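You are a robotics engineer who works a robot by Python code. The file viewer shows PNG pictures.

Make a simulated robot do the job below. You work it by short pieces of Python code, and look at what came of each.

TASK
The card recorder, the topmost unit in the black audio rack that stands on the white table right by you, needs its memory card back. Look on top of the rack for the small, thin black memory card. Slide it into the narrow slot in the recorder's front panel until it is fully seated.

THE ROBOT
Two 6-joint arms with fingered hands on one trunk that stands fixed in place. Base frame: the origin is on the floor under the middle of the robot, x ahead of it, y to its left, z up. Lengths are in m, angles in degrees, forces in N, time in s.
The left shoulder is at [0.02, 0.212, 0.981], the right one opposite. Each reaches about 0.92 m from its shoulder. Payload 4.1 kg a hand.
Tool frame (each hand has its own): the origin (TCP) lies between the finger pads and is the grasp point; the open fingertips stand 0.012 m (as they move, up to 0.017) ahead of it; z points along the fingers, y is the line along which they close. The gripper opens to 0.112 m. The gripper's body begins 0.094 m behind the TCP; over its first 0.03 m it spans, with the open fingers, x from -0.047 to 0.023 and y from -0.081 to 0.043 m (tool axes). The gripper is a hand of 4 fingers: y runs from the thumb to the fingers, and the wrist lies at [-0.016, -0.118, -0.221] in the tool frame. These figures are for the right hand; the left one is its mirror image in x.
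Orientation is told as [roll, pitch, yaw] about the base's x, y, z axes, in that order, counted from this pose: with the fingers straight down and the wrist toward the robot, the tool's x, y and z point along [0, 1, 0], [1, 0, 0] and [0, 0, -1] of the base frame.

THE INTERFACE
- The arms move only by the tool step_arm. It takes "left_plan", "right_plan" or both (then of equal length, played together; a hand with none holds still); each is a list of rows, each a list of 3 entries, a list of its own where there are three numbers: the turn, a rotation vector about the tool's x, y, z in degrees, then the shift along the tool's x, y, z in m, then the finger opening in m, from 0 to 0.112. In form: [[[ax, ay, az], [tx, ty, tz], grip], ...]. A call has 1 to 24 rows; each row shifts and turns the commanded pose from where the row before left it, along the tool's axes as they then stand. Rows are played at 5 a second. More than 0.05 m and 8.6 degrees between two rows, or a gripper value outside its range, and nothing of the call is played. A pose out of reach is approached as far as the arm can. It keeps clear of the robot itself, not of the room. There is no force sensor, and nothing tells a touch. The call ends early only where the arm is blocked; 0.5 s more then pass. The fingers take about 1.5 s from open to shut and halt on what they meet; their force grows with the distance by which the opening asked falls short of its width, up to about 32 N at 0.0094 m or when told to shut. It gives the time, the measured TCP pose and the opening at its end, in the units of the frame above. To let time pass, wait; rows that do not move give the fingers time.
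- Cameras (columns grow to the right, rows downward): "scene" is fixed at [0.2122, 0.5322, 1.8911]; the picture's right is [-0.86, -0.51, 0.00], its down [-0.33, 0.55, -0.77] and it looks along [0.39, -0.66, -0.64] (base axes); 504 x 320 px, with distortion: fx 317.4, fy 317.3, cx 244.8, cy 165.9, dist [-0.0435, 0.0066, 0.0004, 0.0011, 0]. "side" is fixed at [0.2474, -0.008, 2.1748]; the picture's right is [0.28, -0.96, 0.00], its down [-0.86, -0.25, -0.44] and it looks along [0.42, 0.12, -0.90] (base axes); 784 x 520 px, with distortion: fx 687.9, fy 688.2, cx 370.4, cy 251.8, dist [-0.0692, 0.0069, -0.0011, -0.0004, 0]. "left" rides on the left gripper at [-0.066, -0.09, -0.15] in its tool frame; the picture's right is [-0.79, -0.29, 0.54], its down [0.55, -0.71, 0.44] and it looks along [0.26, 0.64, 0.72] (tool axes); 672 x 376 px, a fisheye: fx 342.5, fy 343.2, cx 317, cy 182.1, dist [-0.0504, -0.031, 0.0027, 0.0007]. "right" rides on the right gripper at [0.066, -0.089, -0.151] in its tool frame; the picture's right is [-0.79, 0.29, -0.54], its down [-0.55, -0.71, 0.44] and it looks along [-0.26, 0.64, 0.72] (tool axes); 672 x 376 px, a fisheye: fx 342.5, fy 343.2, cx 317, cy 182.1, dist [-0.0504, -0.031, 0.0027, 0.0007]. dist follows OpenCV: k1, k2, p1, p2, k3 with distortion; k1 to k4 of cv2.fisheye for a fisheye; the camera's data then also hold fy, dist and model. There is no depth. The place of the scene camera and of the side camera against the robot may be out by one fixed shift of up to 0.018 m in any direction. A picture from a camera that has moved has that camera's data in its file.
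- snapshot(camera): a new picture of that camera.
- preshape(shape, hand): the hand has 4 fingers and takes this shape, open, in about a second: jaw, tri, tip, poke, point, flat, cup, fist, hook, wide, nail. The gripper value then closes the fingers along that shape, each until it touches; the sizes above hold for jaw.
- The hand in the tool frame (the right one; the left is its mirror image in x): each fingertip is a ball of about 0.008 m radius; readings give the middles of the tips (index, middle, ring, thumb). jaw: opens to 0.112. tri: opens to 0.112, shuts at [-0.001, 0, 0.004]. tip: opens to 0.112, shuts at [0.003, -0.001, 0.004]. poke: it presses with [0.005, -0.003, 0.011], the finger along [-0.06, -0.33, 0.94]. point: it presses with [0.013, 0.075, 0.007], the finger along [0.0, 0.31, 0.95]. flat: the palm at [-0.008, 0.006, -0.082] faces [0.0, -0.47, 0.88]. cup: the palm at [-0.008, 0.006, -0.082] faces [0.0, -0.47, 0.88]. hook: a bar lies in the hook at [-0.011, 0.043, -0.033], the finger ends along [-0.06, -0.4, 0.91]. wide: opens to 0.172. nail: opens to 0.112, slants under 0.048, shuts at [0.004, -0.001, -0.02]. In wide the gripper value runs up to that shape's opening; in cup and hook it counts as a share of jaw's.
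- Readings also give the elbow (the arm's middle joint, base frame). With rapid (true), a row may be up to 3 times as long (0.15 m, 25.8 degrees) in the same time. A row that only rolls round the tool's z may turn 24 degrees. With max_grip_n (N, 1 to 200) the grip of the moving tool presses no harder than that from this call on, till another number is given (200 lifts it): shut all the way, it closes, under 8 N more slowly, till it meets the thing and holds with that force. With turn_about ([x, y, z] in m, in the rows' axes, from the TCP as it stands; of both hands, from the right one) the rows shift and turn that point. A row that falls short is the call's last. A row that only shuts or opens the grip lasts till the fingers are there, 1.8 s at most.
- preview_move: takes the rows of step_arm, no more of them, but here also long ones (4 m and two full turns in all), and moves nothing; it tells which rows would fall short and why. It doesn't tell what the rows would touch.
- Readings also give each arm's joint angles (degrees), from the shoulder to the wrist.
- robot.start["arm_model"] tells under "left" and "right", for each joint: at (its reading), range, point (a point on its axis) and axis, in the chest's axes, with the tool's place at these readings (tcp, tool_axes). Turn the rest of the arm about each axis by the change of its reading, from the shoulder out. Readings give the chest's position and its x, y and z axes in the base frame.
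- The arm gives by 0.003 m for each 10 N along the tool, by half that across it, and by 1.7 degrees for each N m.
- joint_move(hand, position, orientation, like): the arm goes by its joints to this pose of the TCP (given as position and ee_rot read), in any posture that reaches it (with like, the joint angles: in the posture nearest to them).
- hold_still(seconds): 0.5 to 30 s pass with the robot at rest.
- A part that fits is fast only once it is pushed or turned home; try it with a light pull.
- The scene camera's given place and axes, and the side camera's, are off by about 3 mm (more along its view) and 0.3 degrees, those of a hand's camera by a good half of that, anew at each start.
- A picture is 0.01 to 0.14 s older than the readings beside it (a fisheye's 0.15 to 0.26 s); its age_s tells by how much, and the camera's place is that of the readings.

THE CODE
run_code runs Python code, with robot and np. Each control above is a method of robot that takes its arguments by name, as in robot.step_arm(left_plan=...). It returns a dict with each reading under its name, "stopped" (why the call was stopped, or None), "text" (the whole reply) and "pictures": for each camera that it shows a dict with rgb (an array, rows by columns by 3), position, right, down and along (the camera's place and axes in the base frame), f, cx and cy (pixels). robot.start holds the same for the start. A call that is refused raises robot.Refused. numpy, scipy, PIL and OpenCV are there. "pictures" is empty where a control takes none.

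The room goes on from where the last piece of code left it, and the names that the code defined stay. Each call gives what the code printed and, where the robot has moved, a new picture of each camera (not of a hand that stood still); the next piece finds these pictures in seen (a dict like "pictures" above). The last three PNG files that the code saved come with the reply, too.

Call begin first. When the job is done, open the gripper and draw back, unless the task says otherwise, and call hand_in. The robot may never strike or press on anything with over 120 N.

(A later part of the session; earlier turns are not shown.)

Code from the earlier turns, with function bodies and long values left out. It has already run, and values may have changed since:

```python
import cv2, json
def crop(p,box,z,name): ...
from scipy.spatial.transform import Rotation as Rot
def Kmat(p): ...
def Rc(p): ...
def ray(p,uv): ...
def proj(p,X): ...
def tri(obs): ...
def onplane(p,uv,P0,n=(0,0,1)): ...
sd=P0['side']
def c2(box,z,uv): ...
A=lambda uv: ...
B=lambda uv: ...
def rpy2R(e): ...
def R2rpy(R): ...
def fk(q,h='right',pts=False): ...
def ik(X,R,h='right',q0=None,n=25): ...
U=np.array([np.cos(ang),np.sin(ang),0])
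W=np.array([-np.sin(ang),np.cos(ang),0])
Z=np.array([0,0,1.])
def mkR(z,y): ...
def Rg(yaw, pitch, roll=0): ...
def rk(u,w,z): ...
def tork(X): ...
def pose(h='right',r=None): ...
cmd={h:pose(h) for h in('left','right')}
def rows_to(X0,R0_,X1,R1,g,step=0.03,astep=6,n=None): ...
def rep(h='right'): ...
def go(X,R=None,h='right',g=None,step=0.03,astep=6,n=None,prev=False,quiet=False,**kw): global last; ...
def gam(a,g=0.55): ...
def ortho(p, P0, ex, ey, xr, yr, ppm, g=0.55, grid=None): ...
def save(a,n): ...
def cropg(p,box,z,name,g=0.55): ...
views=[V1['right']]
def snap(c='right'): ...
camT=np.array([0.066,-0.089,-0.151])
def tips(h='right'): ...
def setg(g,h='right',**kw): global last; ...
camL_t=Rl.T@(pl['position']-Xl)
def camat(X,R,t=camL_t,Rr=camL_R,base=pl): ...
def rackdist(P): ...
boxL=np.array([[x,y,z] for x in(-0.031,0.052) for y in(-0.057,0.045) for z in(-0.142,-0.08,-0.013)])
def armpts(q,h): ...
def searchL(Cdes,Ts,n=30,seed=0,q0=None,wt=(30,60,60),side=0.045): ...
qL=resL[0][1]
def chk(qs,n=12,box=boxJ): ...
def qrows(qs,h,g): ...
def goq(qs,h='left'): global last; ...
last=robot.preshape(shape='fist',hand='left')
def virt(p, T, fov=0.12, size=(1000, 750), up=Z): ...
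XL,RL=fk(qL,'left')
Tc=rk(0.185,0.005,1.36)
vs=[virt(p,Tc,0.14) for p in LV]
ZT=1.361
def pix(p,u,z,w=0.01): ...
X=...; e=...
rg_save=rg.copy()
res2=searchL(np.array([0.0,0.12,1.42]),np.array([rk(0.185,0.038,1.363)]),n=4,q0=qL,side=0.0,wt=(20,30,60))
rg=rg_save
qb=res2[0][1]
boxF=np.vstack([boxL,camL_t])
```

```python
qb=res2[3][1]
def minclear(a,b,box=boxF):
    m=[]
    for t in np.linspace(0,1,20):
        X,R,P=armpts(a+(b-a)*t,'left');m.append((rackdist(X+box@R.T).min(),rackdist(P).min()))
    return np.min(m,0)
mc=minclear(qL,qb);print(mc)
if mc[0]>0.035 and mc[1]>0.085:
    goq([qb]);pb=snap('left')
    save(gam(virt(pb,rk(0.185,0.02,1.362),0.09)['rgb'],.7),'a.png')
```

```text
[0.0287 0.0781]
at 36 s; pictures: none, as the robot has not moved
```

```python
qm=(qL+qb)/2;Xm,Rm=fk(qm,'left');qm2=ik(Xm+0.04*Z-0.02*U,Rm,'left',q0=qm)[0];print(qm2)
mc=np.minimum(minclear(qL,qm2),minclear(qm2,qb));print(mc)
if mc[0]>0.035 and mc[1]>0.085:
    goq([qm2,qb]);pb=snap('left')
    save(gam(virt(pb,rk(0.185,0.02,1.362),0.09)['rgb'],.7),'a.png')
```

```text
[-36.8842  26.4141   0.      58.5461 -93.593   29.5696   1.6037]
[0.0399 0.0952]
left t 37.9 rk [0.1033 0.1067 1.4975] err(rk mm) [-1.1  0.6 -0.1] rot err [ 0.08 -0.15 -0.04] open 0.0001 q [-36.8, 26.2, 0.0, 59.0, -94.2, 29.4, 2.2] stop None
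left t 39.5 rk [0.1346 0.2028 1.4595] err(rk mm) [0.1 0.5 1. ] rot err [ 0.02 -0.07 -0.02] open 0.0001 q [-24.0, 26.6, 0.0, 54.4, -79.2, 17.8, 24.0] stop None
at 40 s; pictures: scene, left, side, a.png
```

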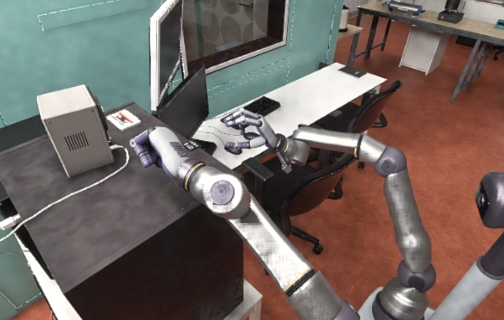

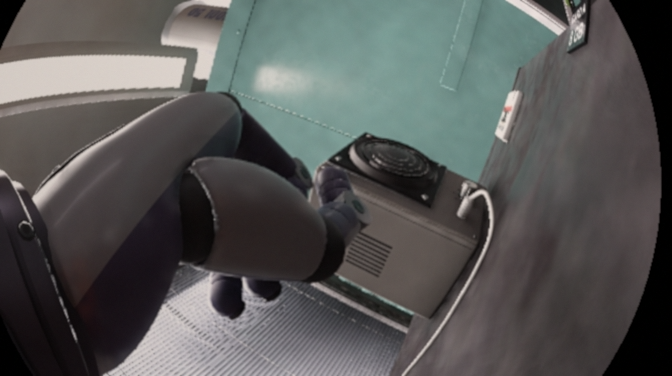

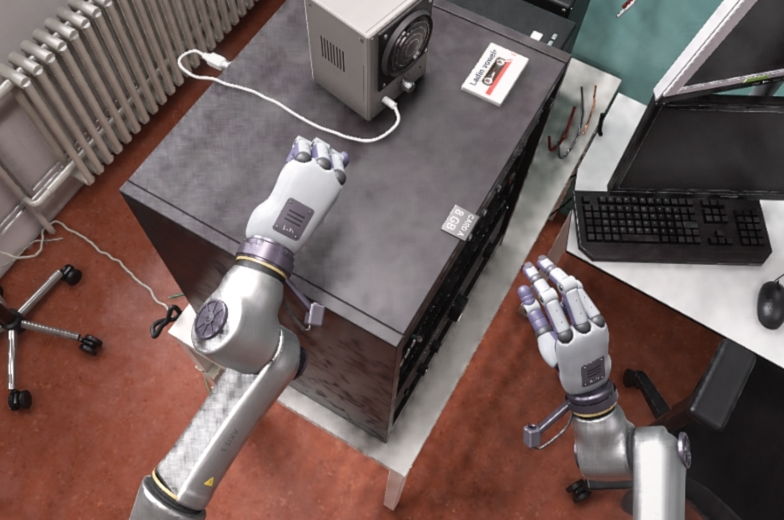

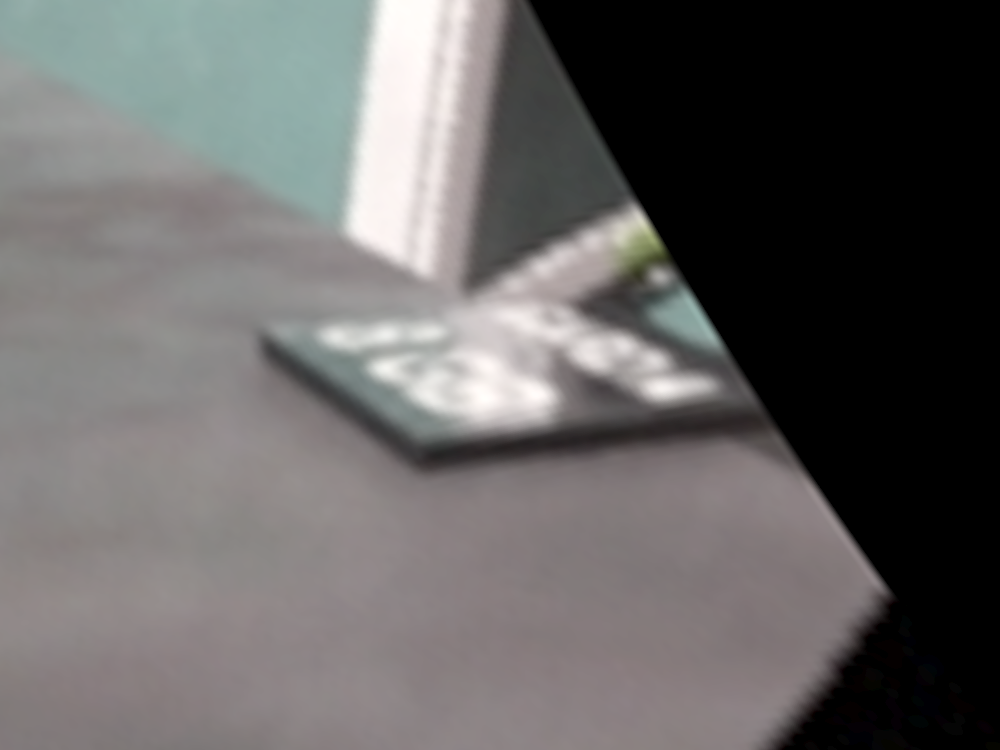

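```python
goq([qm2,qL])
go(XL+0.015*Z,RL,h='left')
def tipsrk(h='right'):
    X,R=pose(h);return tork(X+tips(h)@R.T)
setg(0.08);print(tips())
Rd=Rg(32,25)
mid=(tips()[0]+tips()[1])/2
Xd=rk(0.1855,0.026,ZT+0.0033+0.008)-Rd@mid
print(tork(Xd),tork(Xd+tips()@Rd.T),ik(Xd+0.02*Z,Rd,q0=last['right_joint angles']))
go(Xd+0.02*Z-0.07*W,Rd)
print(tipsrk())
def look(T=None,fov=0.12,name='L.png',g=.6,size=(1000,750),c='left'):
    p=snap(c);v=virt(p,Tc if T is None else T,fov,size);save(gam(v['rgb'],g),name);return p,v
p,v=look(rk(0.185,-0.02,1.36),0.2)
```

```text
left t 41.5 rk [0.1032 0.1054 1.498 ] err(rk mm) [-1.1 -0.6  0.4] rot err [-0.06 -0.16  0.02] open 0.0001 q [-36.9, 26.2, 0.0, 59.0, -94.3, 29.6, 2.3] stop None
left t 43.9 rk [ 0.0829 -0.0266  1.4822] err(rk mm) [0.7 0.2 0.7] rot err [-0.15 -0.23  0.16] open 0.0001 q [-41.2, 24.7, 0.0, 79.9, -140.0, 36.3, 15.7] stop None
left t 44.4 rk [ 0.0837 -0.0267  1.497 ] err(rk mm) [1.5 0.1 0.5] rot err [-0.21 -0.15  0.16] open 0.0001 q [-42.0, 25.7, 0.0, 76.1, -136.1, 34.6, 11.4] stop None
[[ 0.0099  0.0469  0.0034]
 [-0.0106  0.0483  0.0052]
 [-0.0274 -0.0215 -0.0448]
 [-0.001  -0.0493  0.0027]]
[0.1725 0.0058 1.331 ] [[ 0.1762  0.0305  1.372 ]
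 [ 0.1948  0.0215  1.3726]
 [ 0.1694 -0.0508  1.3304]
 [ 0.1636 -0.0103  1.2852]] [array([-18.9428,  33.2149,   0.    ,  45.0639,  63.4426,  29.1135, -75.6277])]
right t 46.8 rk [ 0.1723 -0.0629  1.351 ] err(rk mm) [-0.2  1.3  0. ] rot err [-0.08  0.05 -0.3 ] open 0.0783 q [-12.0, 27.3, 0.0, 50.6, 68.7, 35.4, -80.1] stop None
[[ 0.1762 -0.0381  1.392 ]
 [ 0.1948 -0.0472  1.3925]
 [ 0.1689 -0.1195  1.3505]
 [ 0.1633 -0.079   1.3052]]
at 47 s; pictures: scene, right, left, side, L.png
```

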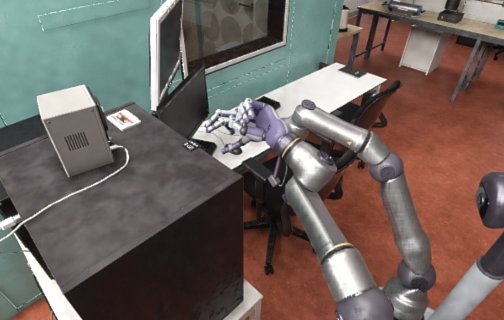

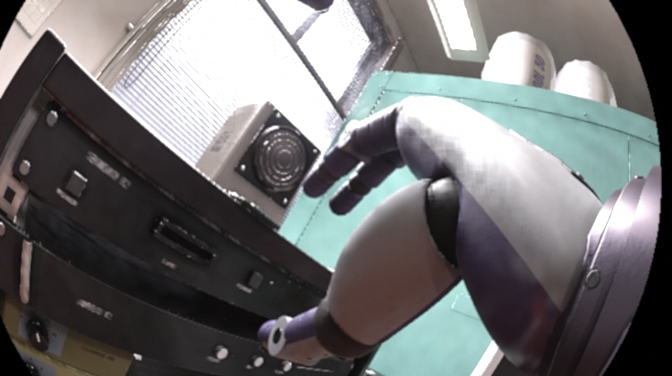

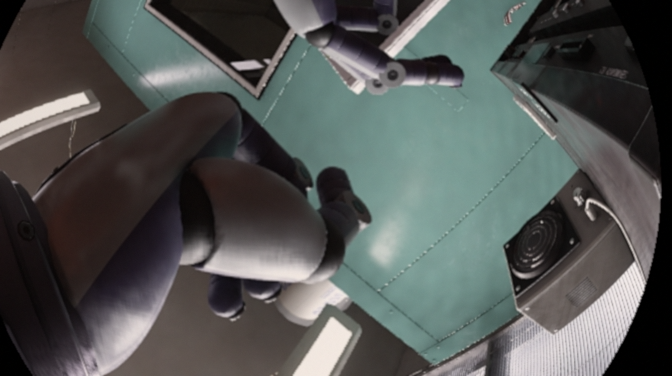

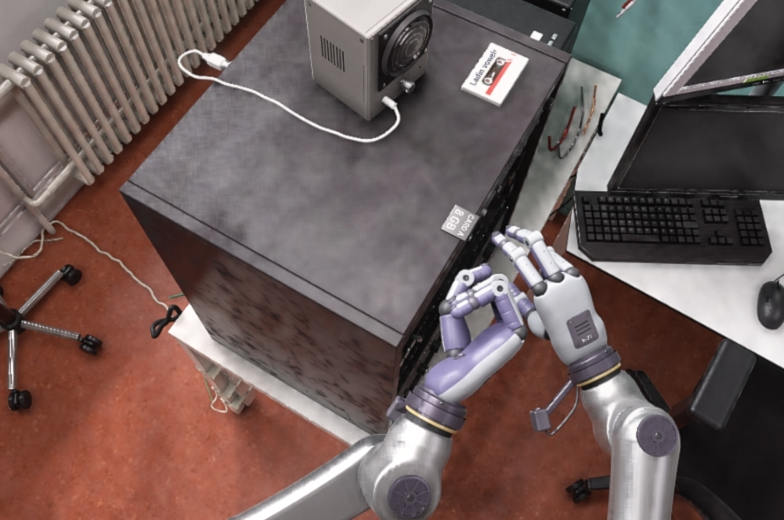

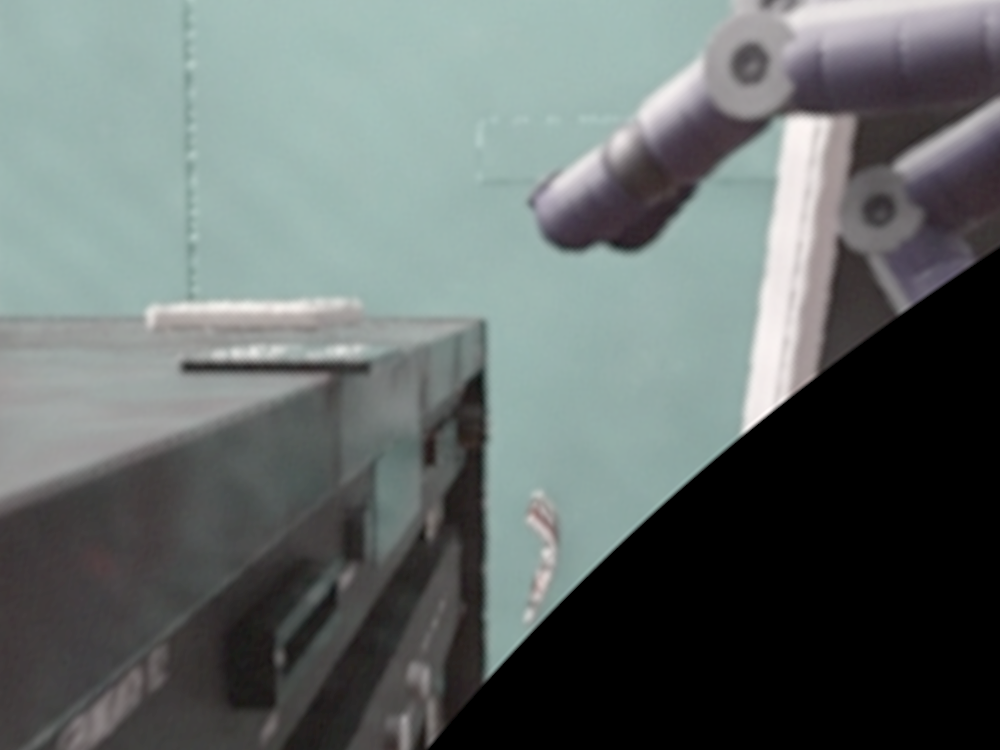

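```python
def drawtips(v,im,which=(0,1,3)):
    X,R=pose();T=X+tips()@R.T
    for i in which:
        uv=proj(v,T[i])[0];r=0.008*v['f']/np.linalg.norm(T[i]-v['position'])
        cv2.circle(im,(int(uv[0]),int(uv[1])),int(r),[(255,0,0),(0,255,0),(0,0,0),(255,255,0)][i],1)
    return im
def look(T=None,fov=0.12,name='L.png',g=.6,size=(1000,750),c='left',ov=True):
    p=snap(c);v=virt(p,Tc if T is None else T,fov,size);im=gam(v['rgb'],g)
    if ov: im=drawtips(v,im)
    save(im,name);return p,v
go(Xd+0.02*Z,Rd,step=0.015)
go(Xd+0.005*Z,Rd,step=0.005)
print(tipsrk())
p,v=look(rk(0.185,0.005,1.365),0.11)
```

```text
right t 48.8 rk [0.1719 0.0064 1.3505] err(rk mm) [-0.6  0.6 -0.5] rot err [-0.08  0.05 -0.3 ] open 0.0783 q [-19.1, 33.0, 0.0, 45.8, 64.1, 28.6, -76.4] stop None
right t 50.1 rk [0.1741 0.0078 1.3362] err(rk mm) [1.6 2.  0.2] rot err [-0.11  0.02 -0.39] open 0.0783 q [-17.8, 32.5, 0.0, 49.0, 69.8, 28.7, -82.7] stop None
[[ 0.178   0.0326  1.3772]
 [ 0.1965  0.0235  1.3777]
 [ 0.1706 -0.0488  1.3358]
 [ 0.1651 -0.0083  1.2904]]
at 51 s; pictures: scene, right, side, L.png
```

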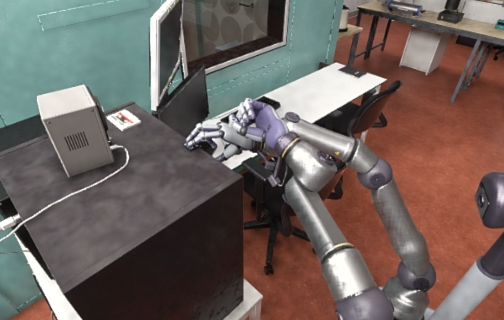

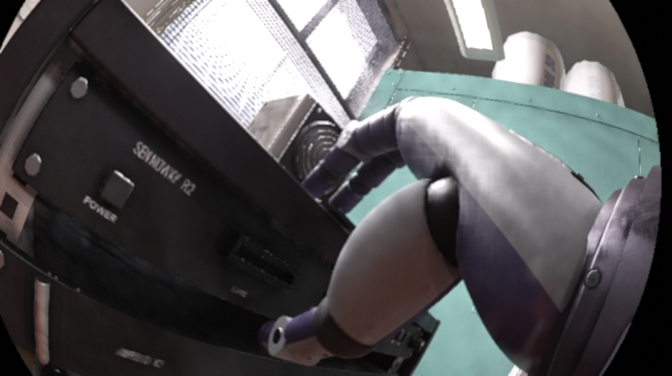

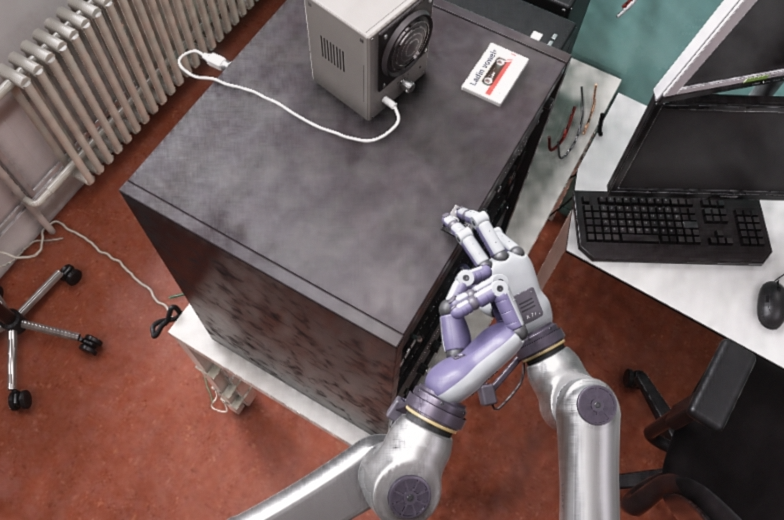

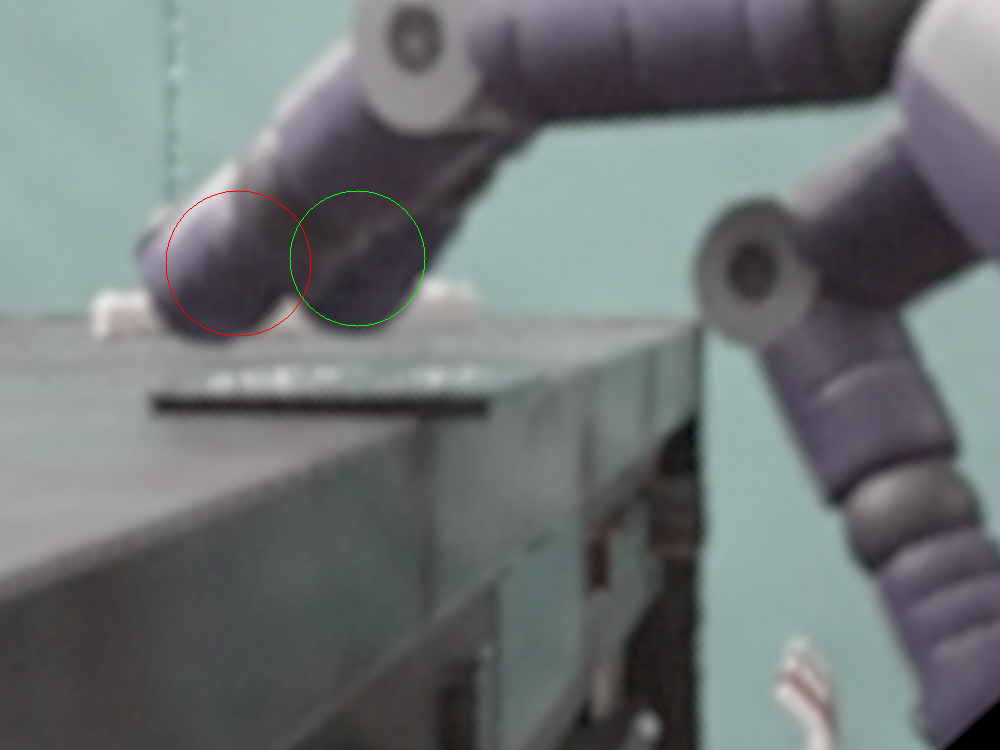

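```python
Xd2=Xd-0.003*W
go(Xd2+0.003*Z,Rd,step=0.002);print(tips()[:2].tolist(),tipsrk()[:2].round(4).tolist())
for dz in (0.001,0,-0.001,-0.002):
    go(Xd2+dz*Z,Rd,step=0.001);print(dz,tips()[:2].tolist(),tipsrk()[:2].round(4).tolist())
p,v=look(rk(0.185,0.005,1.365),0.11)
```

```text
right t 51.2 rk [0.1727 0.0044 1.3341] err(rk mm) [0.2 1.6 0.1] rot err [ 0.08 -0.05 -0.1 ] open 0.0783 q [-17.4, 32.4, 0.0, 49.4, 70.6, 29.0, -83.5] stop None
[[0.0099, 0.0469, 0.0034], [-0.0106, 0.0483, 0.0052]] [[0.1764, 0.029, 1.3752], [0.195, 0.02, 1.3757]]
right t 52.1 rk [0.1719 0.0042 1.3328] err(rk mm) [-0.5  1.4  0.8] rot err [ 0.17 -0.11 -0.1 ] open 0.0787 q [-17.2, 32.1, 0.0, 50.2, 71.7, 29.0, -84.7] stop None
0.001 [[0.0099, 0.0469, 0.0034], [-0.0106, 0.0483, 0.0052]] [[0.1756, 0.0287, 1.3739], [0.1942, 0.0197, 1.3745]]
right t 52.6 rk [0.1731 0.0041 1.3316] err(rk mm) [0.6 1.2 0.6] rot err [ 0.17 -0.11 -0.1 ] open 0.0786 q [-17.2, 32.1, 0.0, 50.4, 72.0, 29.0, -85.1] stop None
0 [[0.01, 0.0479, 0.0039], [-0.0106, 0.0483, 0.0052]] [[0.1772, 0.0294, 1.3734], [0.1953, 0.0196, 1.3733]]
right t 53.0 rk [0.1729 0.004  1.3312] err(rk mm) [0.4 1.2 1.2] rot err [ 0.11 -0.02 -0.01] open 0.0789 q [-17.1, 32.1, 0.0, 50.5, 72.4, 29.0, -85.4] stop None
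-0.001 [[0.01, 0.0479, 0.0039], [-0.0106, 0.0483, 0.0052]] [[0.177, 0.0294, 1.373], [0.1952, 0.0196, 1.3728]]
right t 53.7 rk [0.1728 0.0041 1.33  ] err(rk mm) [0.3 1.3 1. ] rot err [ 0.11 -0.02 -0.11] open 0.0789 q [-17.0, 32.0, 0.0, 50.8, 72.7, 29.0, -85.8] stop None
-0.002 [[0.0117, 0.0483, 0.0042], [-0.0108, 0.0494, 0.004]] [[0.1757, 0.0307, 1.3721], [0.1949, 0.019, 1.3731]]
at 54 s; pictures: scene, right, side, L.png
```

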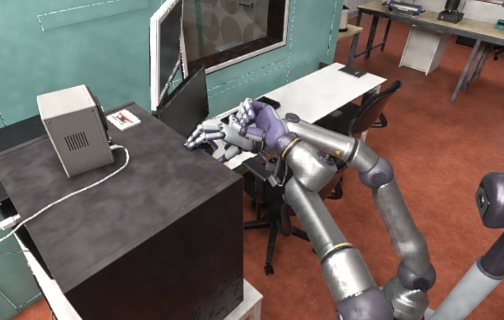

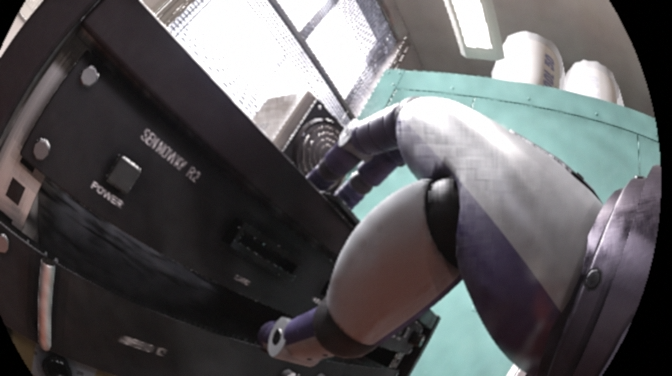

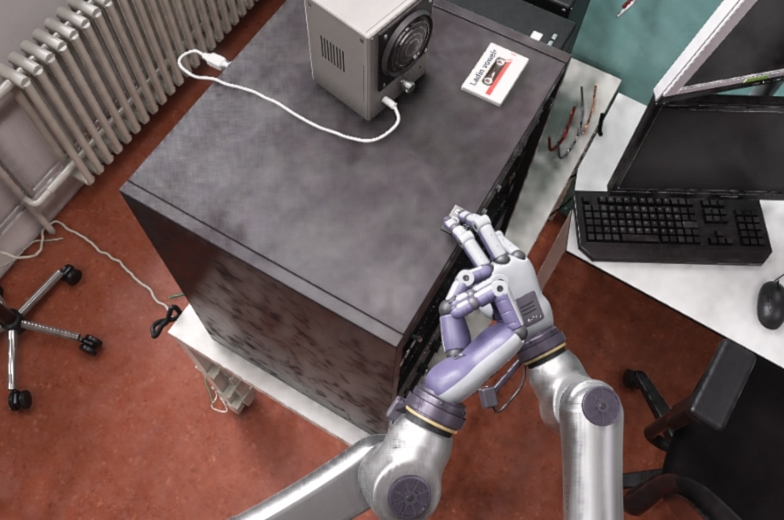

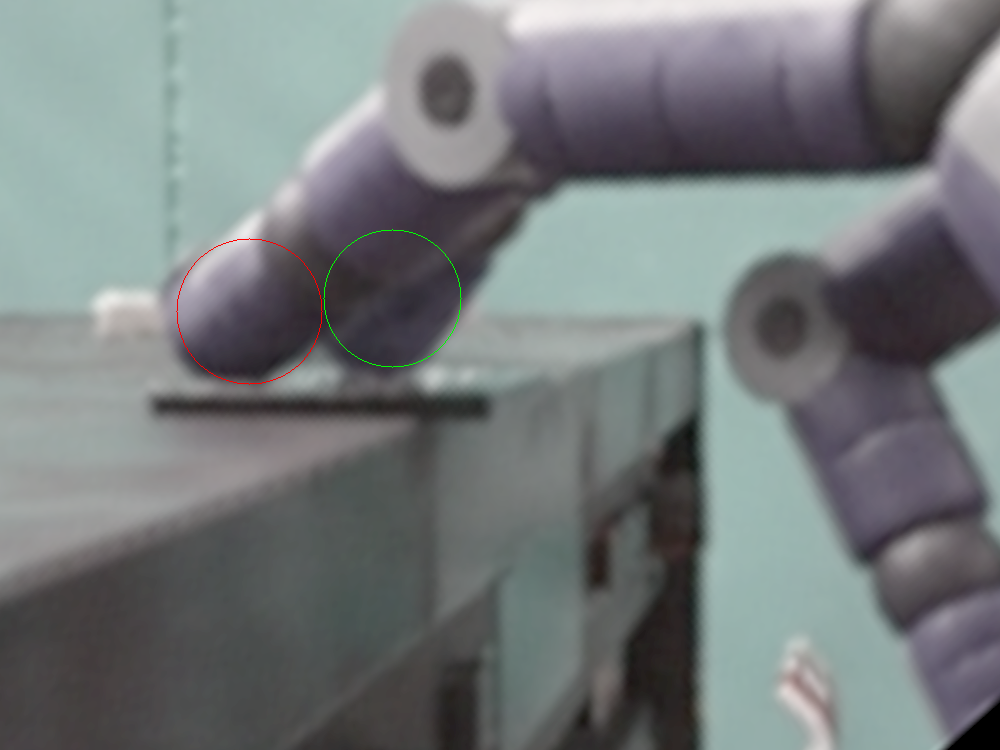

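```python
pL0=p
def look2(fov=0.11,T=rk(0.185,0.005,1.365),name='L.png',g=.6,ov=True,size=(1000,750)):
    # left camera is at rest: keep its first pose so that pictures compare pixel for pixel
    q=snap('left');pp=dict(pL0);pp['rgb']=q['rgb'];v=virt(pp,T,fov,size);im=gam(v['rgb'],g)
    if ov: im=drawtips(v,im)
    save(im,name);return pp,v
def cardends(v,row=405):
    a=gam(v['rgb'],.6)[row-2:row+3].mean((0,2));i=np.where(a[100:700]<75)[0]+100
    return i.min(),i.max()
print(cardends(v))
go(Xd2-0.002*Z-0.004*W,Rd,step=0.001);print(tipsrk()[:2].round(4).tolist())
p,v=look2();print(cardends(v))
```

```text
(np.int64(157), np.int64(488))
right t 55.7 rk [0.1711 0.0013 1.3301] err(rk mm) [-1.3  2.5  1.1] rot err [ 0.19 -0.07 -0.01] open 0.0789 q [-16.6, 31.8, 0.0, 50.9, 73.1, 29.5, -86.1] stop None
[[0.1755, 0.0268, 1.3731], [0.1936, 0.016, 1.3718]]
(np.int64(185), np.int64(517))
at 56 s; pictures: scene, right, side, L.png
```

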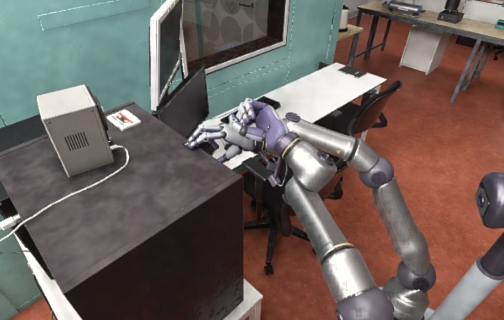

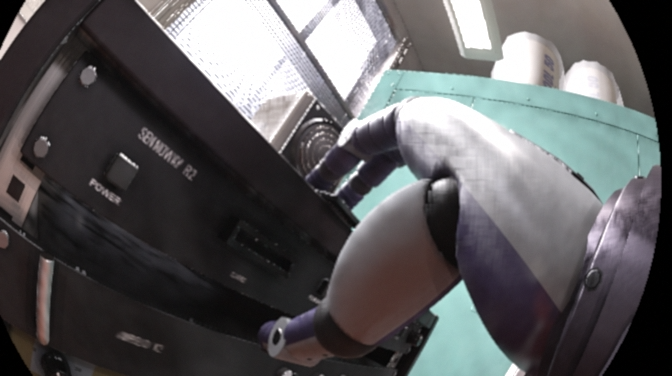

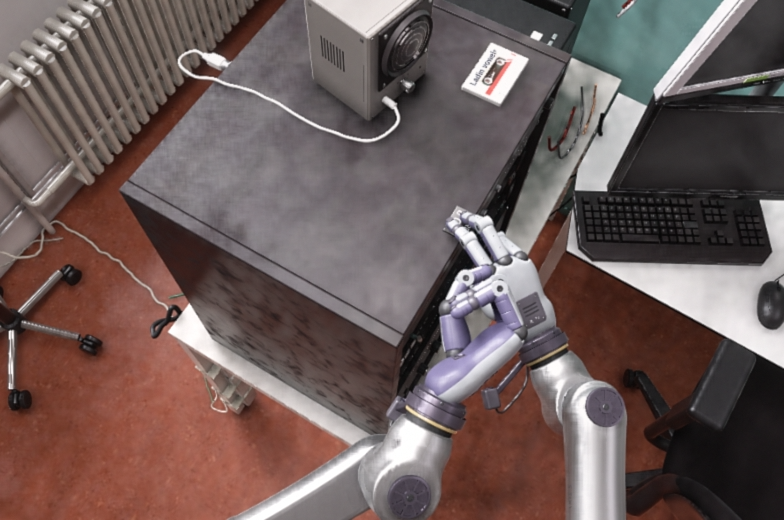

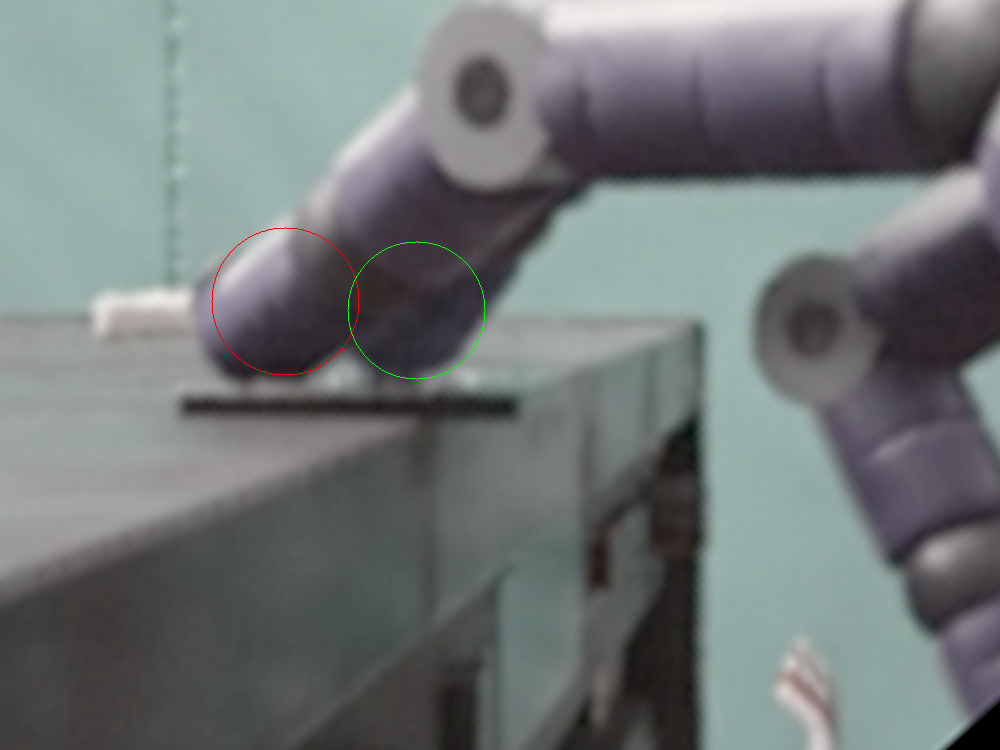

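```python
go(Xd2-0.002*Z-0.007*W,Rd,step=0.001)
p,v=look2();e=cardends(v);print(e,(e[1]+2-425)/9.3)
rem=15.2-(e[1]+2-425)/9.3
if 0<rem<3.5:
    go(cmd['right'][0]-rem/1000*W,Rd,step=0.001)
    p,v=look2();e=cardends(v);print(e,(e[1]+2-425)/9.3)
```

```text
right t 56.9 rk [ 0.1711 -0.0022  1.3304] err(rk mm) [-1.4  2.   1.4] rot err [ 0.15 -0.14 -0.09] open 0.0794 q [-16.3, 31.4, 0.0, 51.4, 73.4, 29.8, -86.5] stop None
(np.int64(214), np.int64(548)) 13.440860215053762
right t 58.3 rk [ 0.1715 -0.0053  1.3299] err(rk mm) [-1.   0.6  0.9] rot err [ 0.15 -0.14 -0.09] open 0.0792 q [-16.1, 31.2, 0.0, 51.6, 73.6, 30.0, -86.7] stop None
(np.int64(238), np.int64(568)) 15.591397849462364
at 59 s; pictures: scene, right, side, L.png
```

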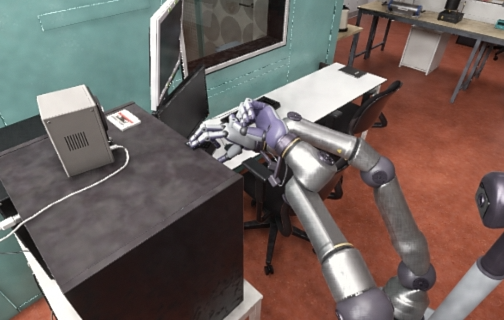

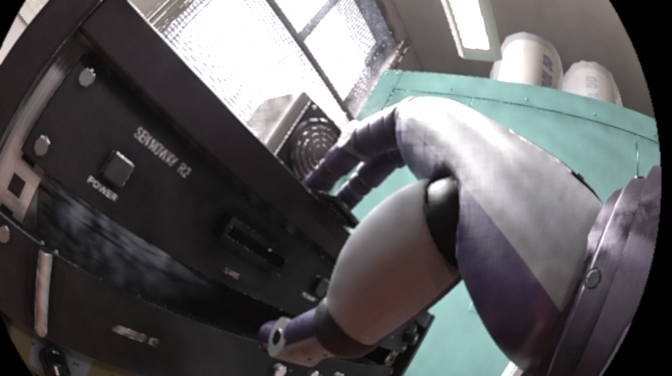

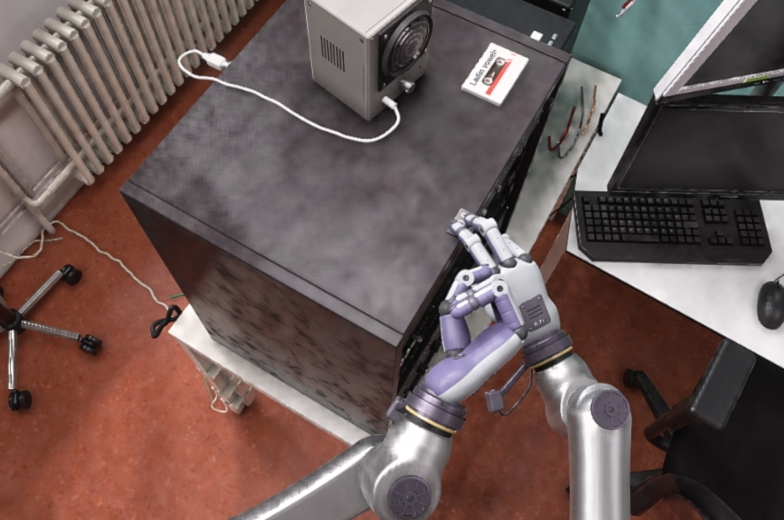

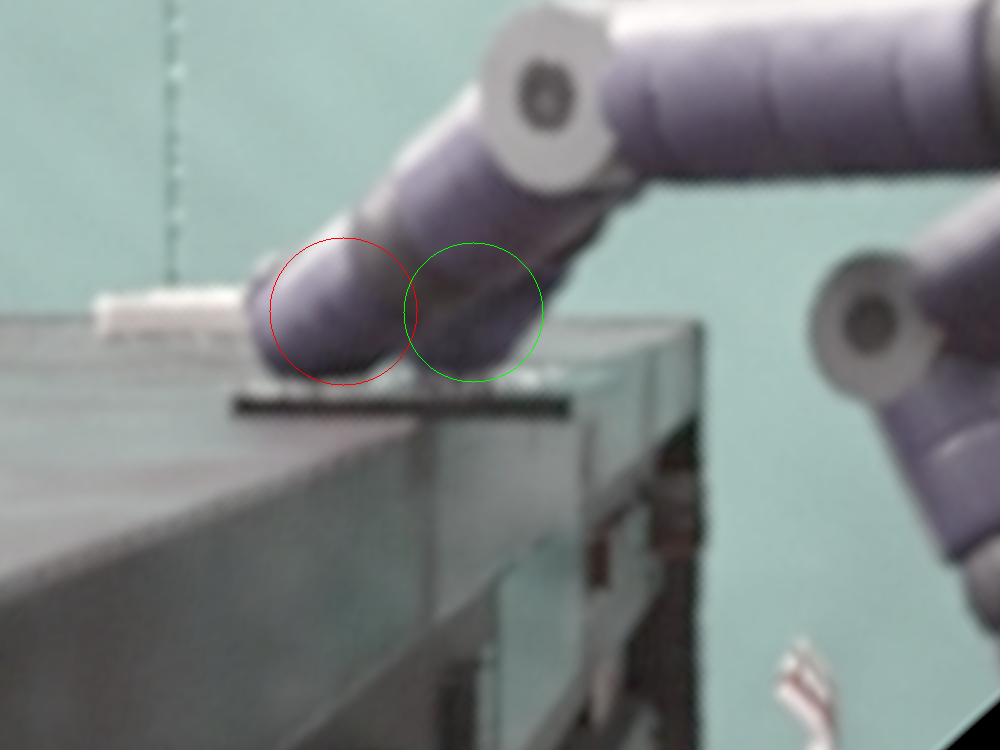

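```python
X=cmd['right'][0]
go(X+0.003*Z+0.0005*W,Rd,step=0.0008)
p,v=look2();print(cardends(v))
go(X+0.012*Z+0.0005*W,Rd,step=0.003)
p,v=look2();print(cardends(v))
```

```text
right t 60.0 rk [ 0.1718 -0.0048  1.3326] err(rk mm) [-0.7  0.6  0.6] rot err [ 0.   0.  -0.2] open 0.0771 q [-16.4, 31.3, 0.0, 51.0, 72.5, 29.7, -85.5] stop None
(np.int64(237), np.int64(572))
right t 61.6 rk [ 0.1709 -0.0049  1.3406] err(rk mm) [-1.6  0.6 -0.4] rot err [-0.02 -0.04 -0.09] open 0.0781 q [-17.2, 31.6, 0.0, 49.0, 68.9, 29.6, -81.5] stop None
(np.int64(230), np.int64(562))
at 62 s; pictures: scene, right, side, L.png
```

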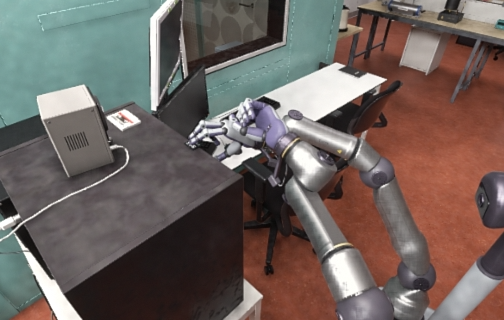

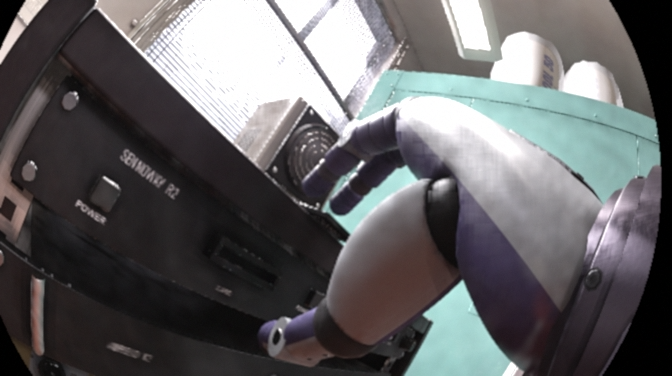

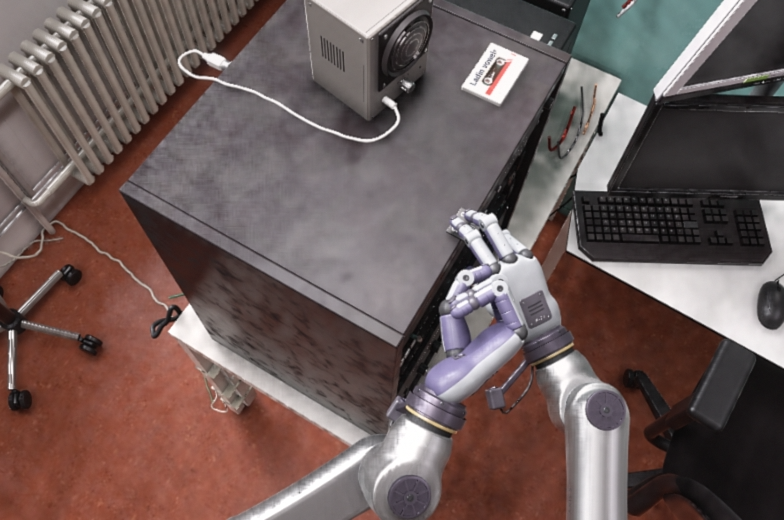

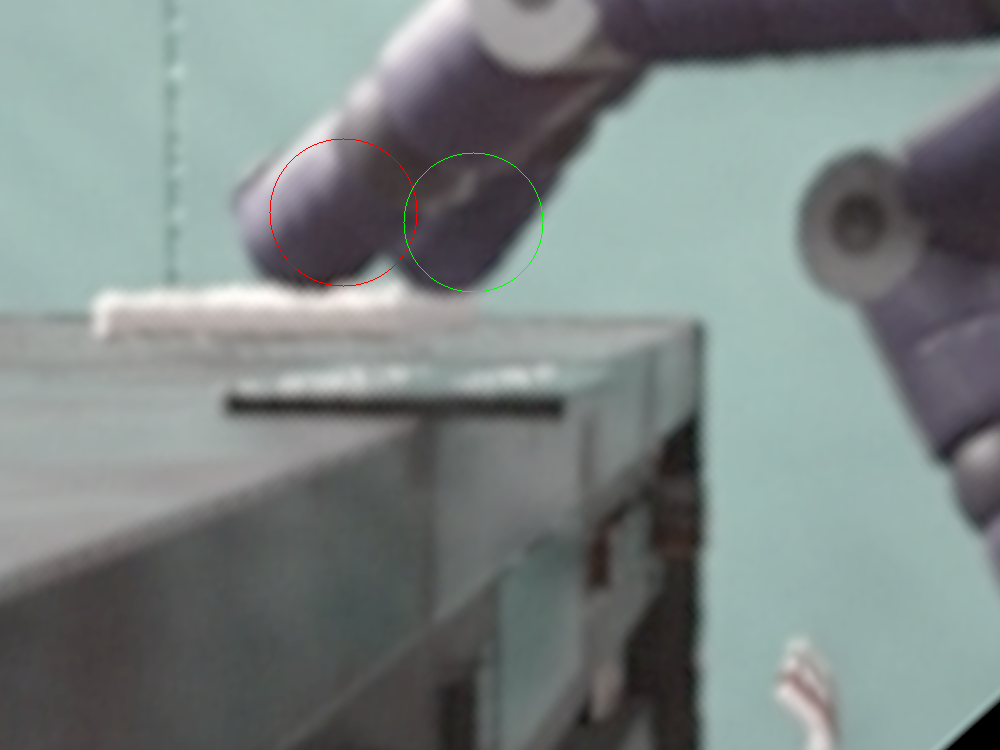

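```python
go(cmd['right'][0]+0.005*Z-0.06*W,Rd)
Rp=Rg(20,0)
Xg=rk(0.185,-0.003,ZT+0.00165)
print(ik(Xg,Rp,q0=last['right_joint angles']),ik(Xg+0.015*Z,Rp,q0=last['right_joint angles']),ik(rk(0.152,-0.02,1.318),Rp,q0=last['right_joint angles']))
go(Xg-0.05*W,Rp,g=0.02)
print(tips(),tipsrk())
ps=snap('side')
save(ortho(ps,rk(0,0,1.375),U,W,(0.13,0.25),(-0.08,0.04),8000,g=.8,grid=.01),'a.png')
p,v=look2(0.16,rk(0.185,-0.02,1.365))
```

```text
right t 63.2 rk [ 0.1725 -0.0644  1.345 ] err(rk mm) [ 0.   1.1 -1. ] rot err [ 0.08 -0.05 -0.2 ] open 0.0781 q [-11.3, 26.8, 0.0, 52.4, 70.9, 35.5, -82.6] stop None
[array([  -7.0038,   44.8754,    0.    ,   38.4199,  109.6876,   54.1608, -108.1031])] [array([  -7.7692,   45.3456,    0.    ,   34.4238,  107.2557,   52.3244, -104.2289])] [array([  -4.1434,   37.6435,    0.    ,   61.4534,  117.7813,   63.2104, -123.6747])]
right t 64.7 rk [ 0.1856 -0.0522  1.3625] err(rk mm) [ 0.6  0.8 -0.1] rot err [-0.26  0.3  -0.1 ] open 0.0239 q [-2.6, 40.3, 0.0, 44.4, 109.8, 58.5, -107.8] stop None
[[ 0.0066  0.0156  0.0031]
 [-0.0109  0.0161  0.003 ]
 [-0.0264 -0.0222 -0.0475]
 [ 0.0003 -0.0174  0.0015]] [[ 0.1805 -0.0469  1.3781]
 [ 0.1969 -0.0531  1.3785]
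 [ 0.1939 -0.106   1.3405]
 [ 0.1857 -0.0508  1.3451]]
at 66 s; pictures: scene, right, side, a.png, L.png
```

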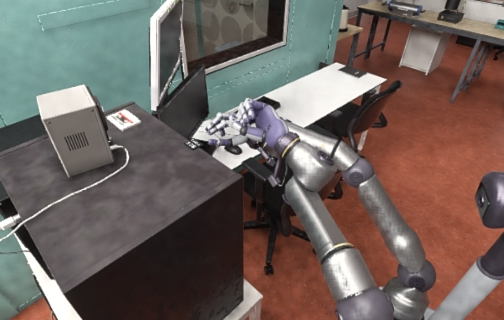

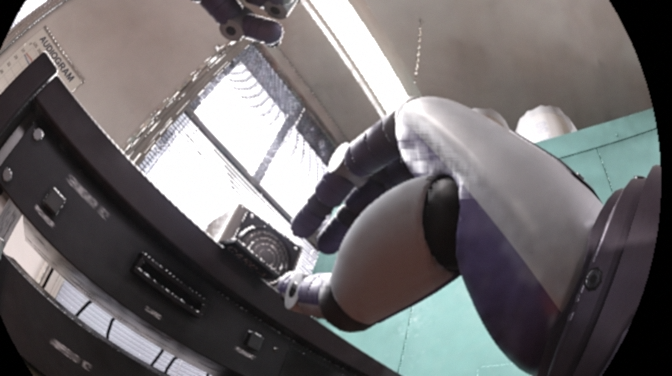

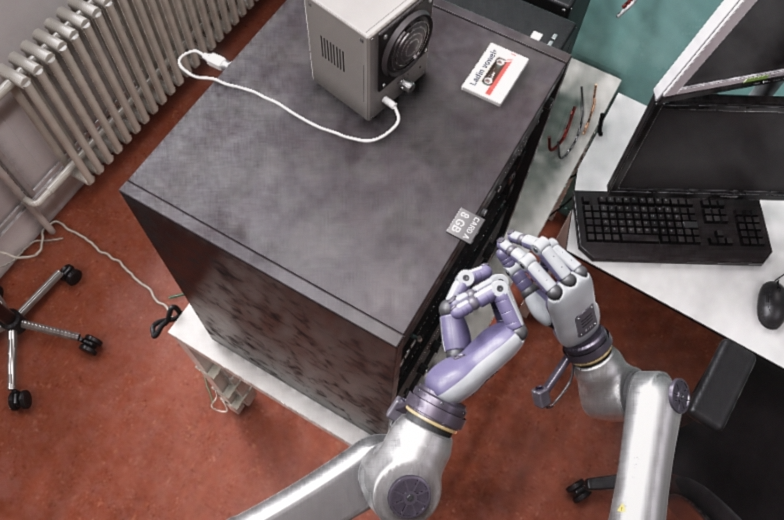

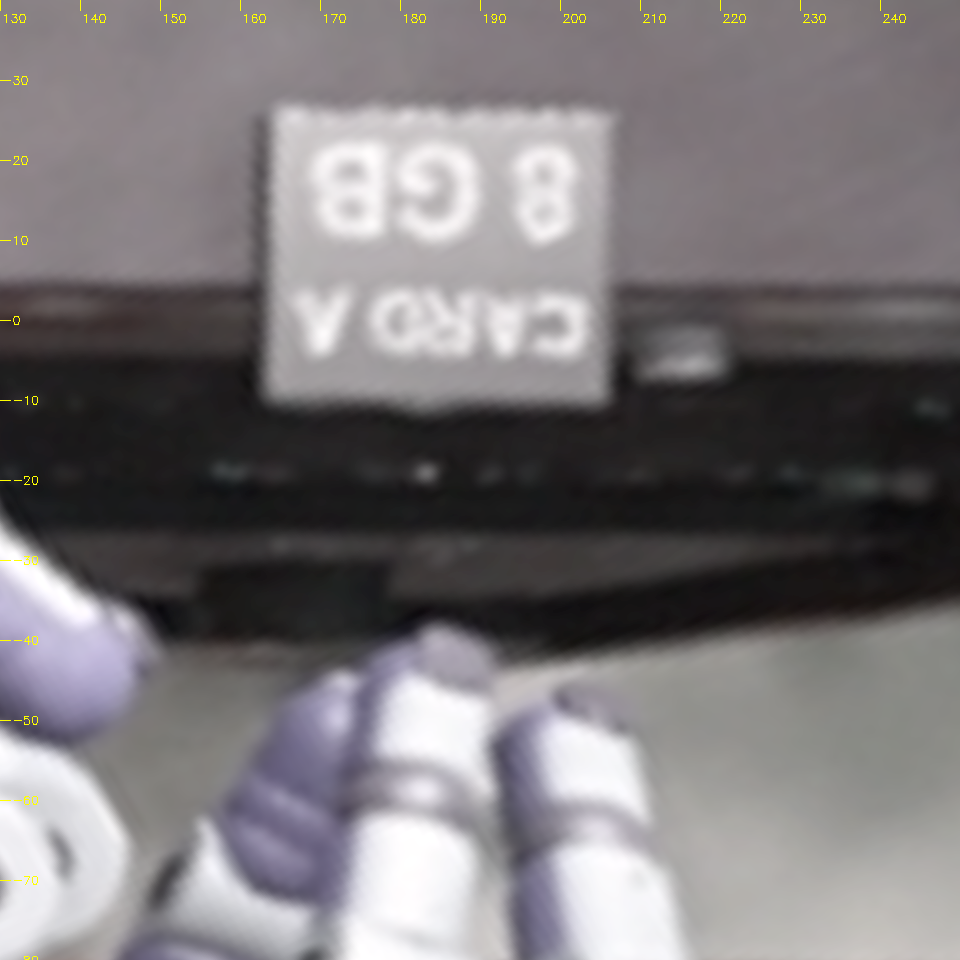

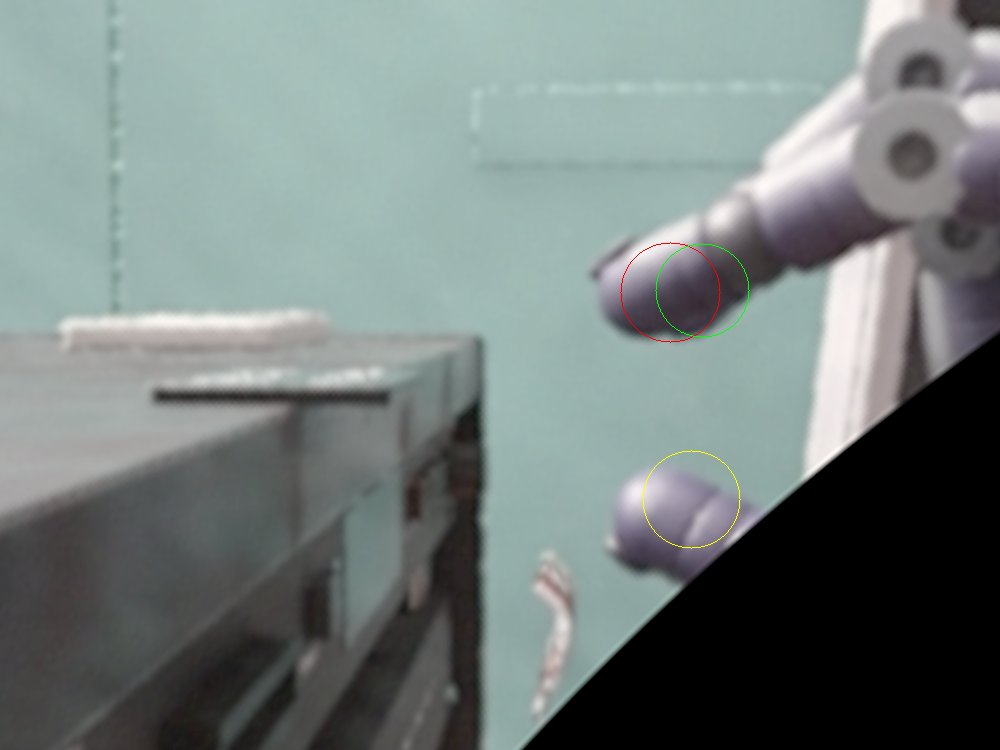

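```python
def grid3(lo,hi,n=5): return np.array(np.meshgrid(*[np.linspace(a,b,n) for a,b in zip(lo,hi)])).reshape(3,-1).T
gR=np.vstack([grid3([-0.052,-0.057,-0.142],[0.026,0.05,-0.03]),grid3([-0.02,-0.025,-0.03],[0.016,0.03,0.012],3),camT])
gL=np.vstack([grid3([-0.031,-0.057,-0.142],[0.052,0.045,-0.013]),camL_t])
def lcheck(X,R,XRs,RRr,q0=None):
    q=ik(X,R,'left',q0=last['left_joint angles'] if q0 is None else q0)
    if not q: return 'no ik'
    q=q[0];_,_,P=armpts(q,'left');A_=X+gL@R.T
    dm=min(np.linalg.norm(A_[:,None]-(x+gR@RRr.T)[None],axis=2).min() for x in XRs)
    p=camat(X,R)
    return dict(q=q.round(0),tcp=tork(X).round(3),rack=rackdist(A_).min().round(3),arm=rackdist(P).min().round(3),hand=round(dm,3),px=proj(p,np.array([rk(0.185,0.03,1.363),rk(0.185,-0.04,1.34),rk(0.152,-0.04,1.30)])).round(0).tolist())
def Lpose(C,a_z=0,a_w=0,a_u=0):
    R=Rot.from_rotvec(np.radians(a_z)*Z).as_matrix()@Rot.from_rotvec(np.radians(a_w)*W).as_matrix()@Rot.from_rotvec(np.radians(a_u)*U).as_matrix()@RL
    return rk(*C)-R@camL_t,R
XRs=[Xg,Xg+0.012*Z,Xg+0.012*Z-0.05*W]
for a in [(0,0,0),(-8,0,0),(0,8,0),(-8,5,0),(-10,0,-15),(-10,0,-30),(-5,5,-30)]:
    print(a,lcheck(*Lpose((-0.06,-0.03,1.364),*a),XRs,Rp))
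```

```text
(0, 0, 0) {'q': array([ -41.,   24.,    0.,   79., -139.,   35.,   15.]), 'tcp': array([ 0.082, -0.022,  1.485]), 'rack': np.float64(0.063), 'arm': np.float64(0.099), 'hand': np.float64(0.039), 'px': [[529.0, 121.0], [474.0, 30.0], [507.0, -19.0]]}
(-8, 0, 0) {'q': array([ -39.,   23.,    0.,   79., -149.,   26.,   26.]), 'tcp': array([ 0.082, -0.042,  1.485]), 'rack': np.float64(0.063), 'arm': np.float64(0.103), 'hand': np.float64(0.037), 'px': [[560.0, 157.0], [512.0, 62.0], [544.0, 13.0]]}
(0, 8, 0) {'q': array([ -42.,   26.,    0.,   77., -123.,   33.,    1.]), 'tcp': array([ 0.098, -0.022,  1.465]), 'rack': np.float64(0.055), 'arm': np.float64(0.094), 'hand': np.float64(0.019), 'px': [[500.0, 155.0], [447.0, 65.0], [483.0, 15.0]]}
(-8, 5, 0) {'q': array([ -40.,   24.,    0.,   78., -138.,   24.,   15.]), 'tcp': array([ 0.092, -0.043,  1.473]), 'rack': np.float64(0.062), 'arm': np.float64(0.1), 'hand': np.float64(0.022), 'px': [[543.0, 177.0], [495.0, 84.0], [529.0, 34.0]]}
(-10, 0, -15) {'q': array([ -38.,   22.,    0.,   79., -144.,   26.,   36.]), 'tcp': array([ 0.087, -0.016,  1.479]), 'rack': np.float64(0.057), 'arm': np.float64(0.096), 'hand': np.float64(0.04), 'px': [[542.0, 189.0], [519.0, 85.0], [564.0, 49.0]]}
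(-10, 0, -30) {'q': array([ -37.,   21.,    0.,   79., -136.,   28.,   43.]), 'tcp': array([0.092, 0.012, 1.465]), 'rack': np.float64(0.046), 'arm': np.float64(0.087), 'hand': np.float64(0.041), 'px': [[511.0, 203.0], [513.0, 98.0], [568.0, 78.0]]}
(-5, 5, -30) {'q': array([ -39.,   23.,    0.,   78., -121.,   33.,   28.]), 'tcp': array([0.096, 0.024, 1.452]), 'rack': np.float64(0.04), 'arm': np.float64(0.083), 'hand': np.float64(0.032), 'px': [[479.0, 181.0], [476.0, 78.0], [533.0, 57.0]]}
at 66 s; pictures: none, as the robot has not moved
```

```python
XL2,RL2=Lpose((-0.068,-0.03,1.364),-10,0,-20);print(lcheck(XL2,RL2,XRs,Rp))
go(XL2,RL2,h='left')
pL0=snap('left');print(tork(pL0['position']))
T2=rk(0.185,-0.02,1.363)
p,v=look2(0.13,T2,'L0.png',size=(1100,600))
setg(0.008,max_grip_n=8);print(last['right_opening'],tips().tolist())
p,v=look2(0.13,T2,'L1.png',size=(1100,600))
setg(0.003);print(last['right_opening'],tips().tolist())
p,v=look2(0.13,T2,'L2.png',size=(1100,600))
```

```text
{'q': array([ -38.,   21.,    0.,   81., -141.,   27.,   38.]), 'tcp': array([ 0.081, -0.006,  1.475]), 'rack': np.float64(0.054), 'arm': np.float64(0.097), 'hand': np.float64(0.047), 'px': [[532.0, 192.0], [517.0, 91.0], [564.0, 61.0]]}
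left t 67.0 rk [ 0.081  -0.0054  1.4745] err(rk mm) [ 0.4  0.8 -0.8] rot err [ 0.1  -0.26  0.2 ] open 0.0001 q [-37.7, 20.7, 0.0, 80.6, -142.1, 27.8, 38.9] stop None
[-0.0662 -0.0279  1.3651]
0.0079 [[0.007, 0.0112, 0.0044], [-0.0104, 0.0116, 0.004], [-0.027, -0.0211, -0.046], [0.0001, -0.0131, 0.0029]]
0.0049 [[0.0069, 0.0091, 0.0056], [-0.0106, 0.0102, 0.0042], [-0.0271, -0.0205, -0.0448], [-0.0001, -0.0102, 0.0033]]
at 71 s; pictures: scene, right, left, side, L0.png, L1.png, L2.png
```

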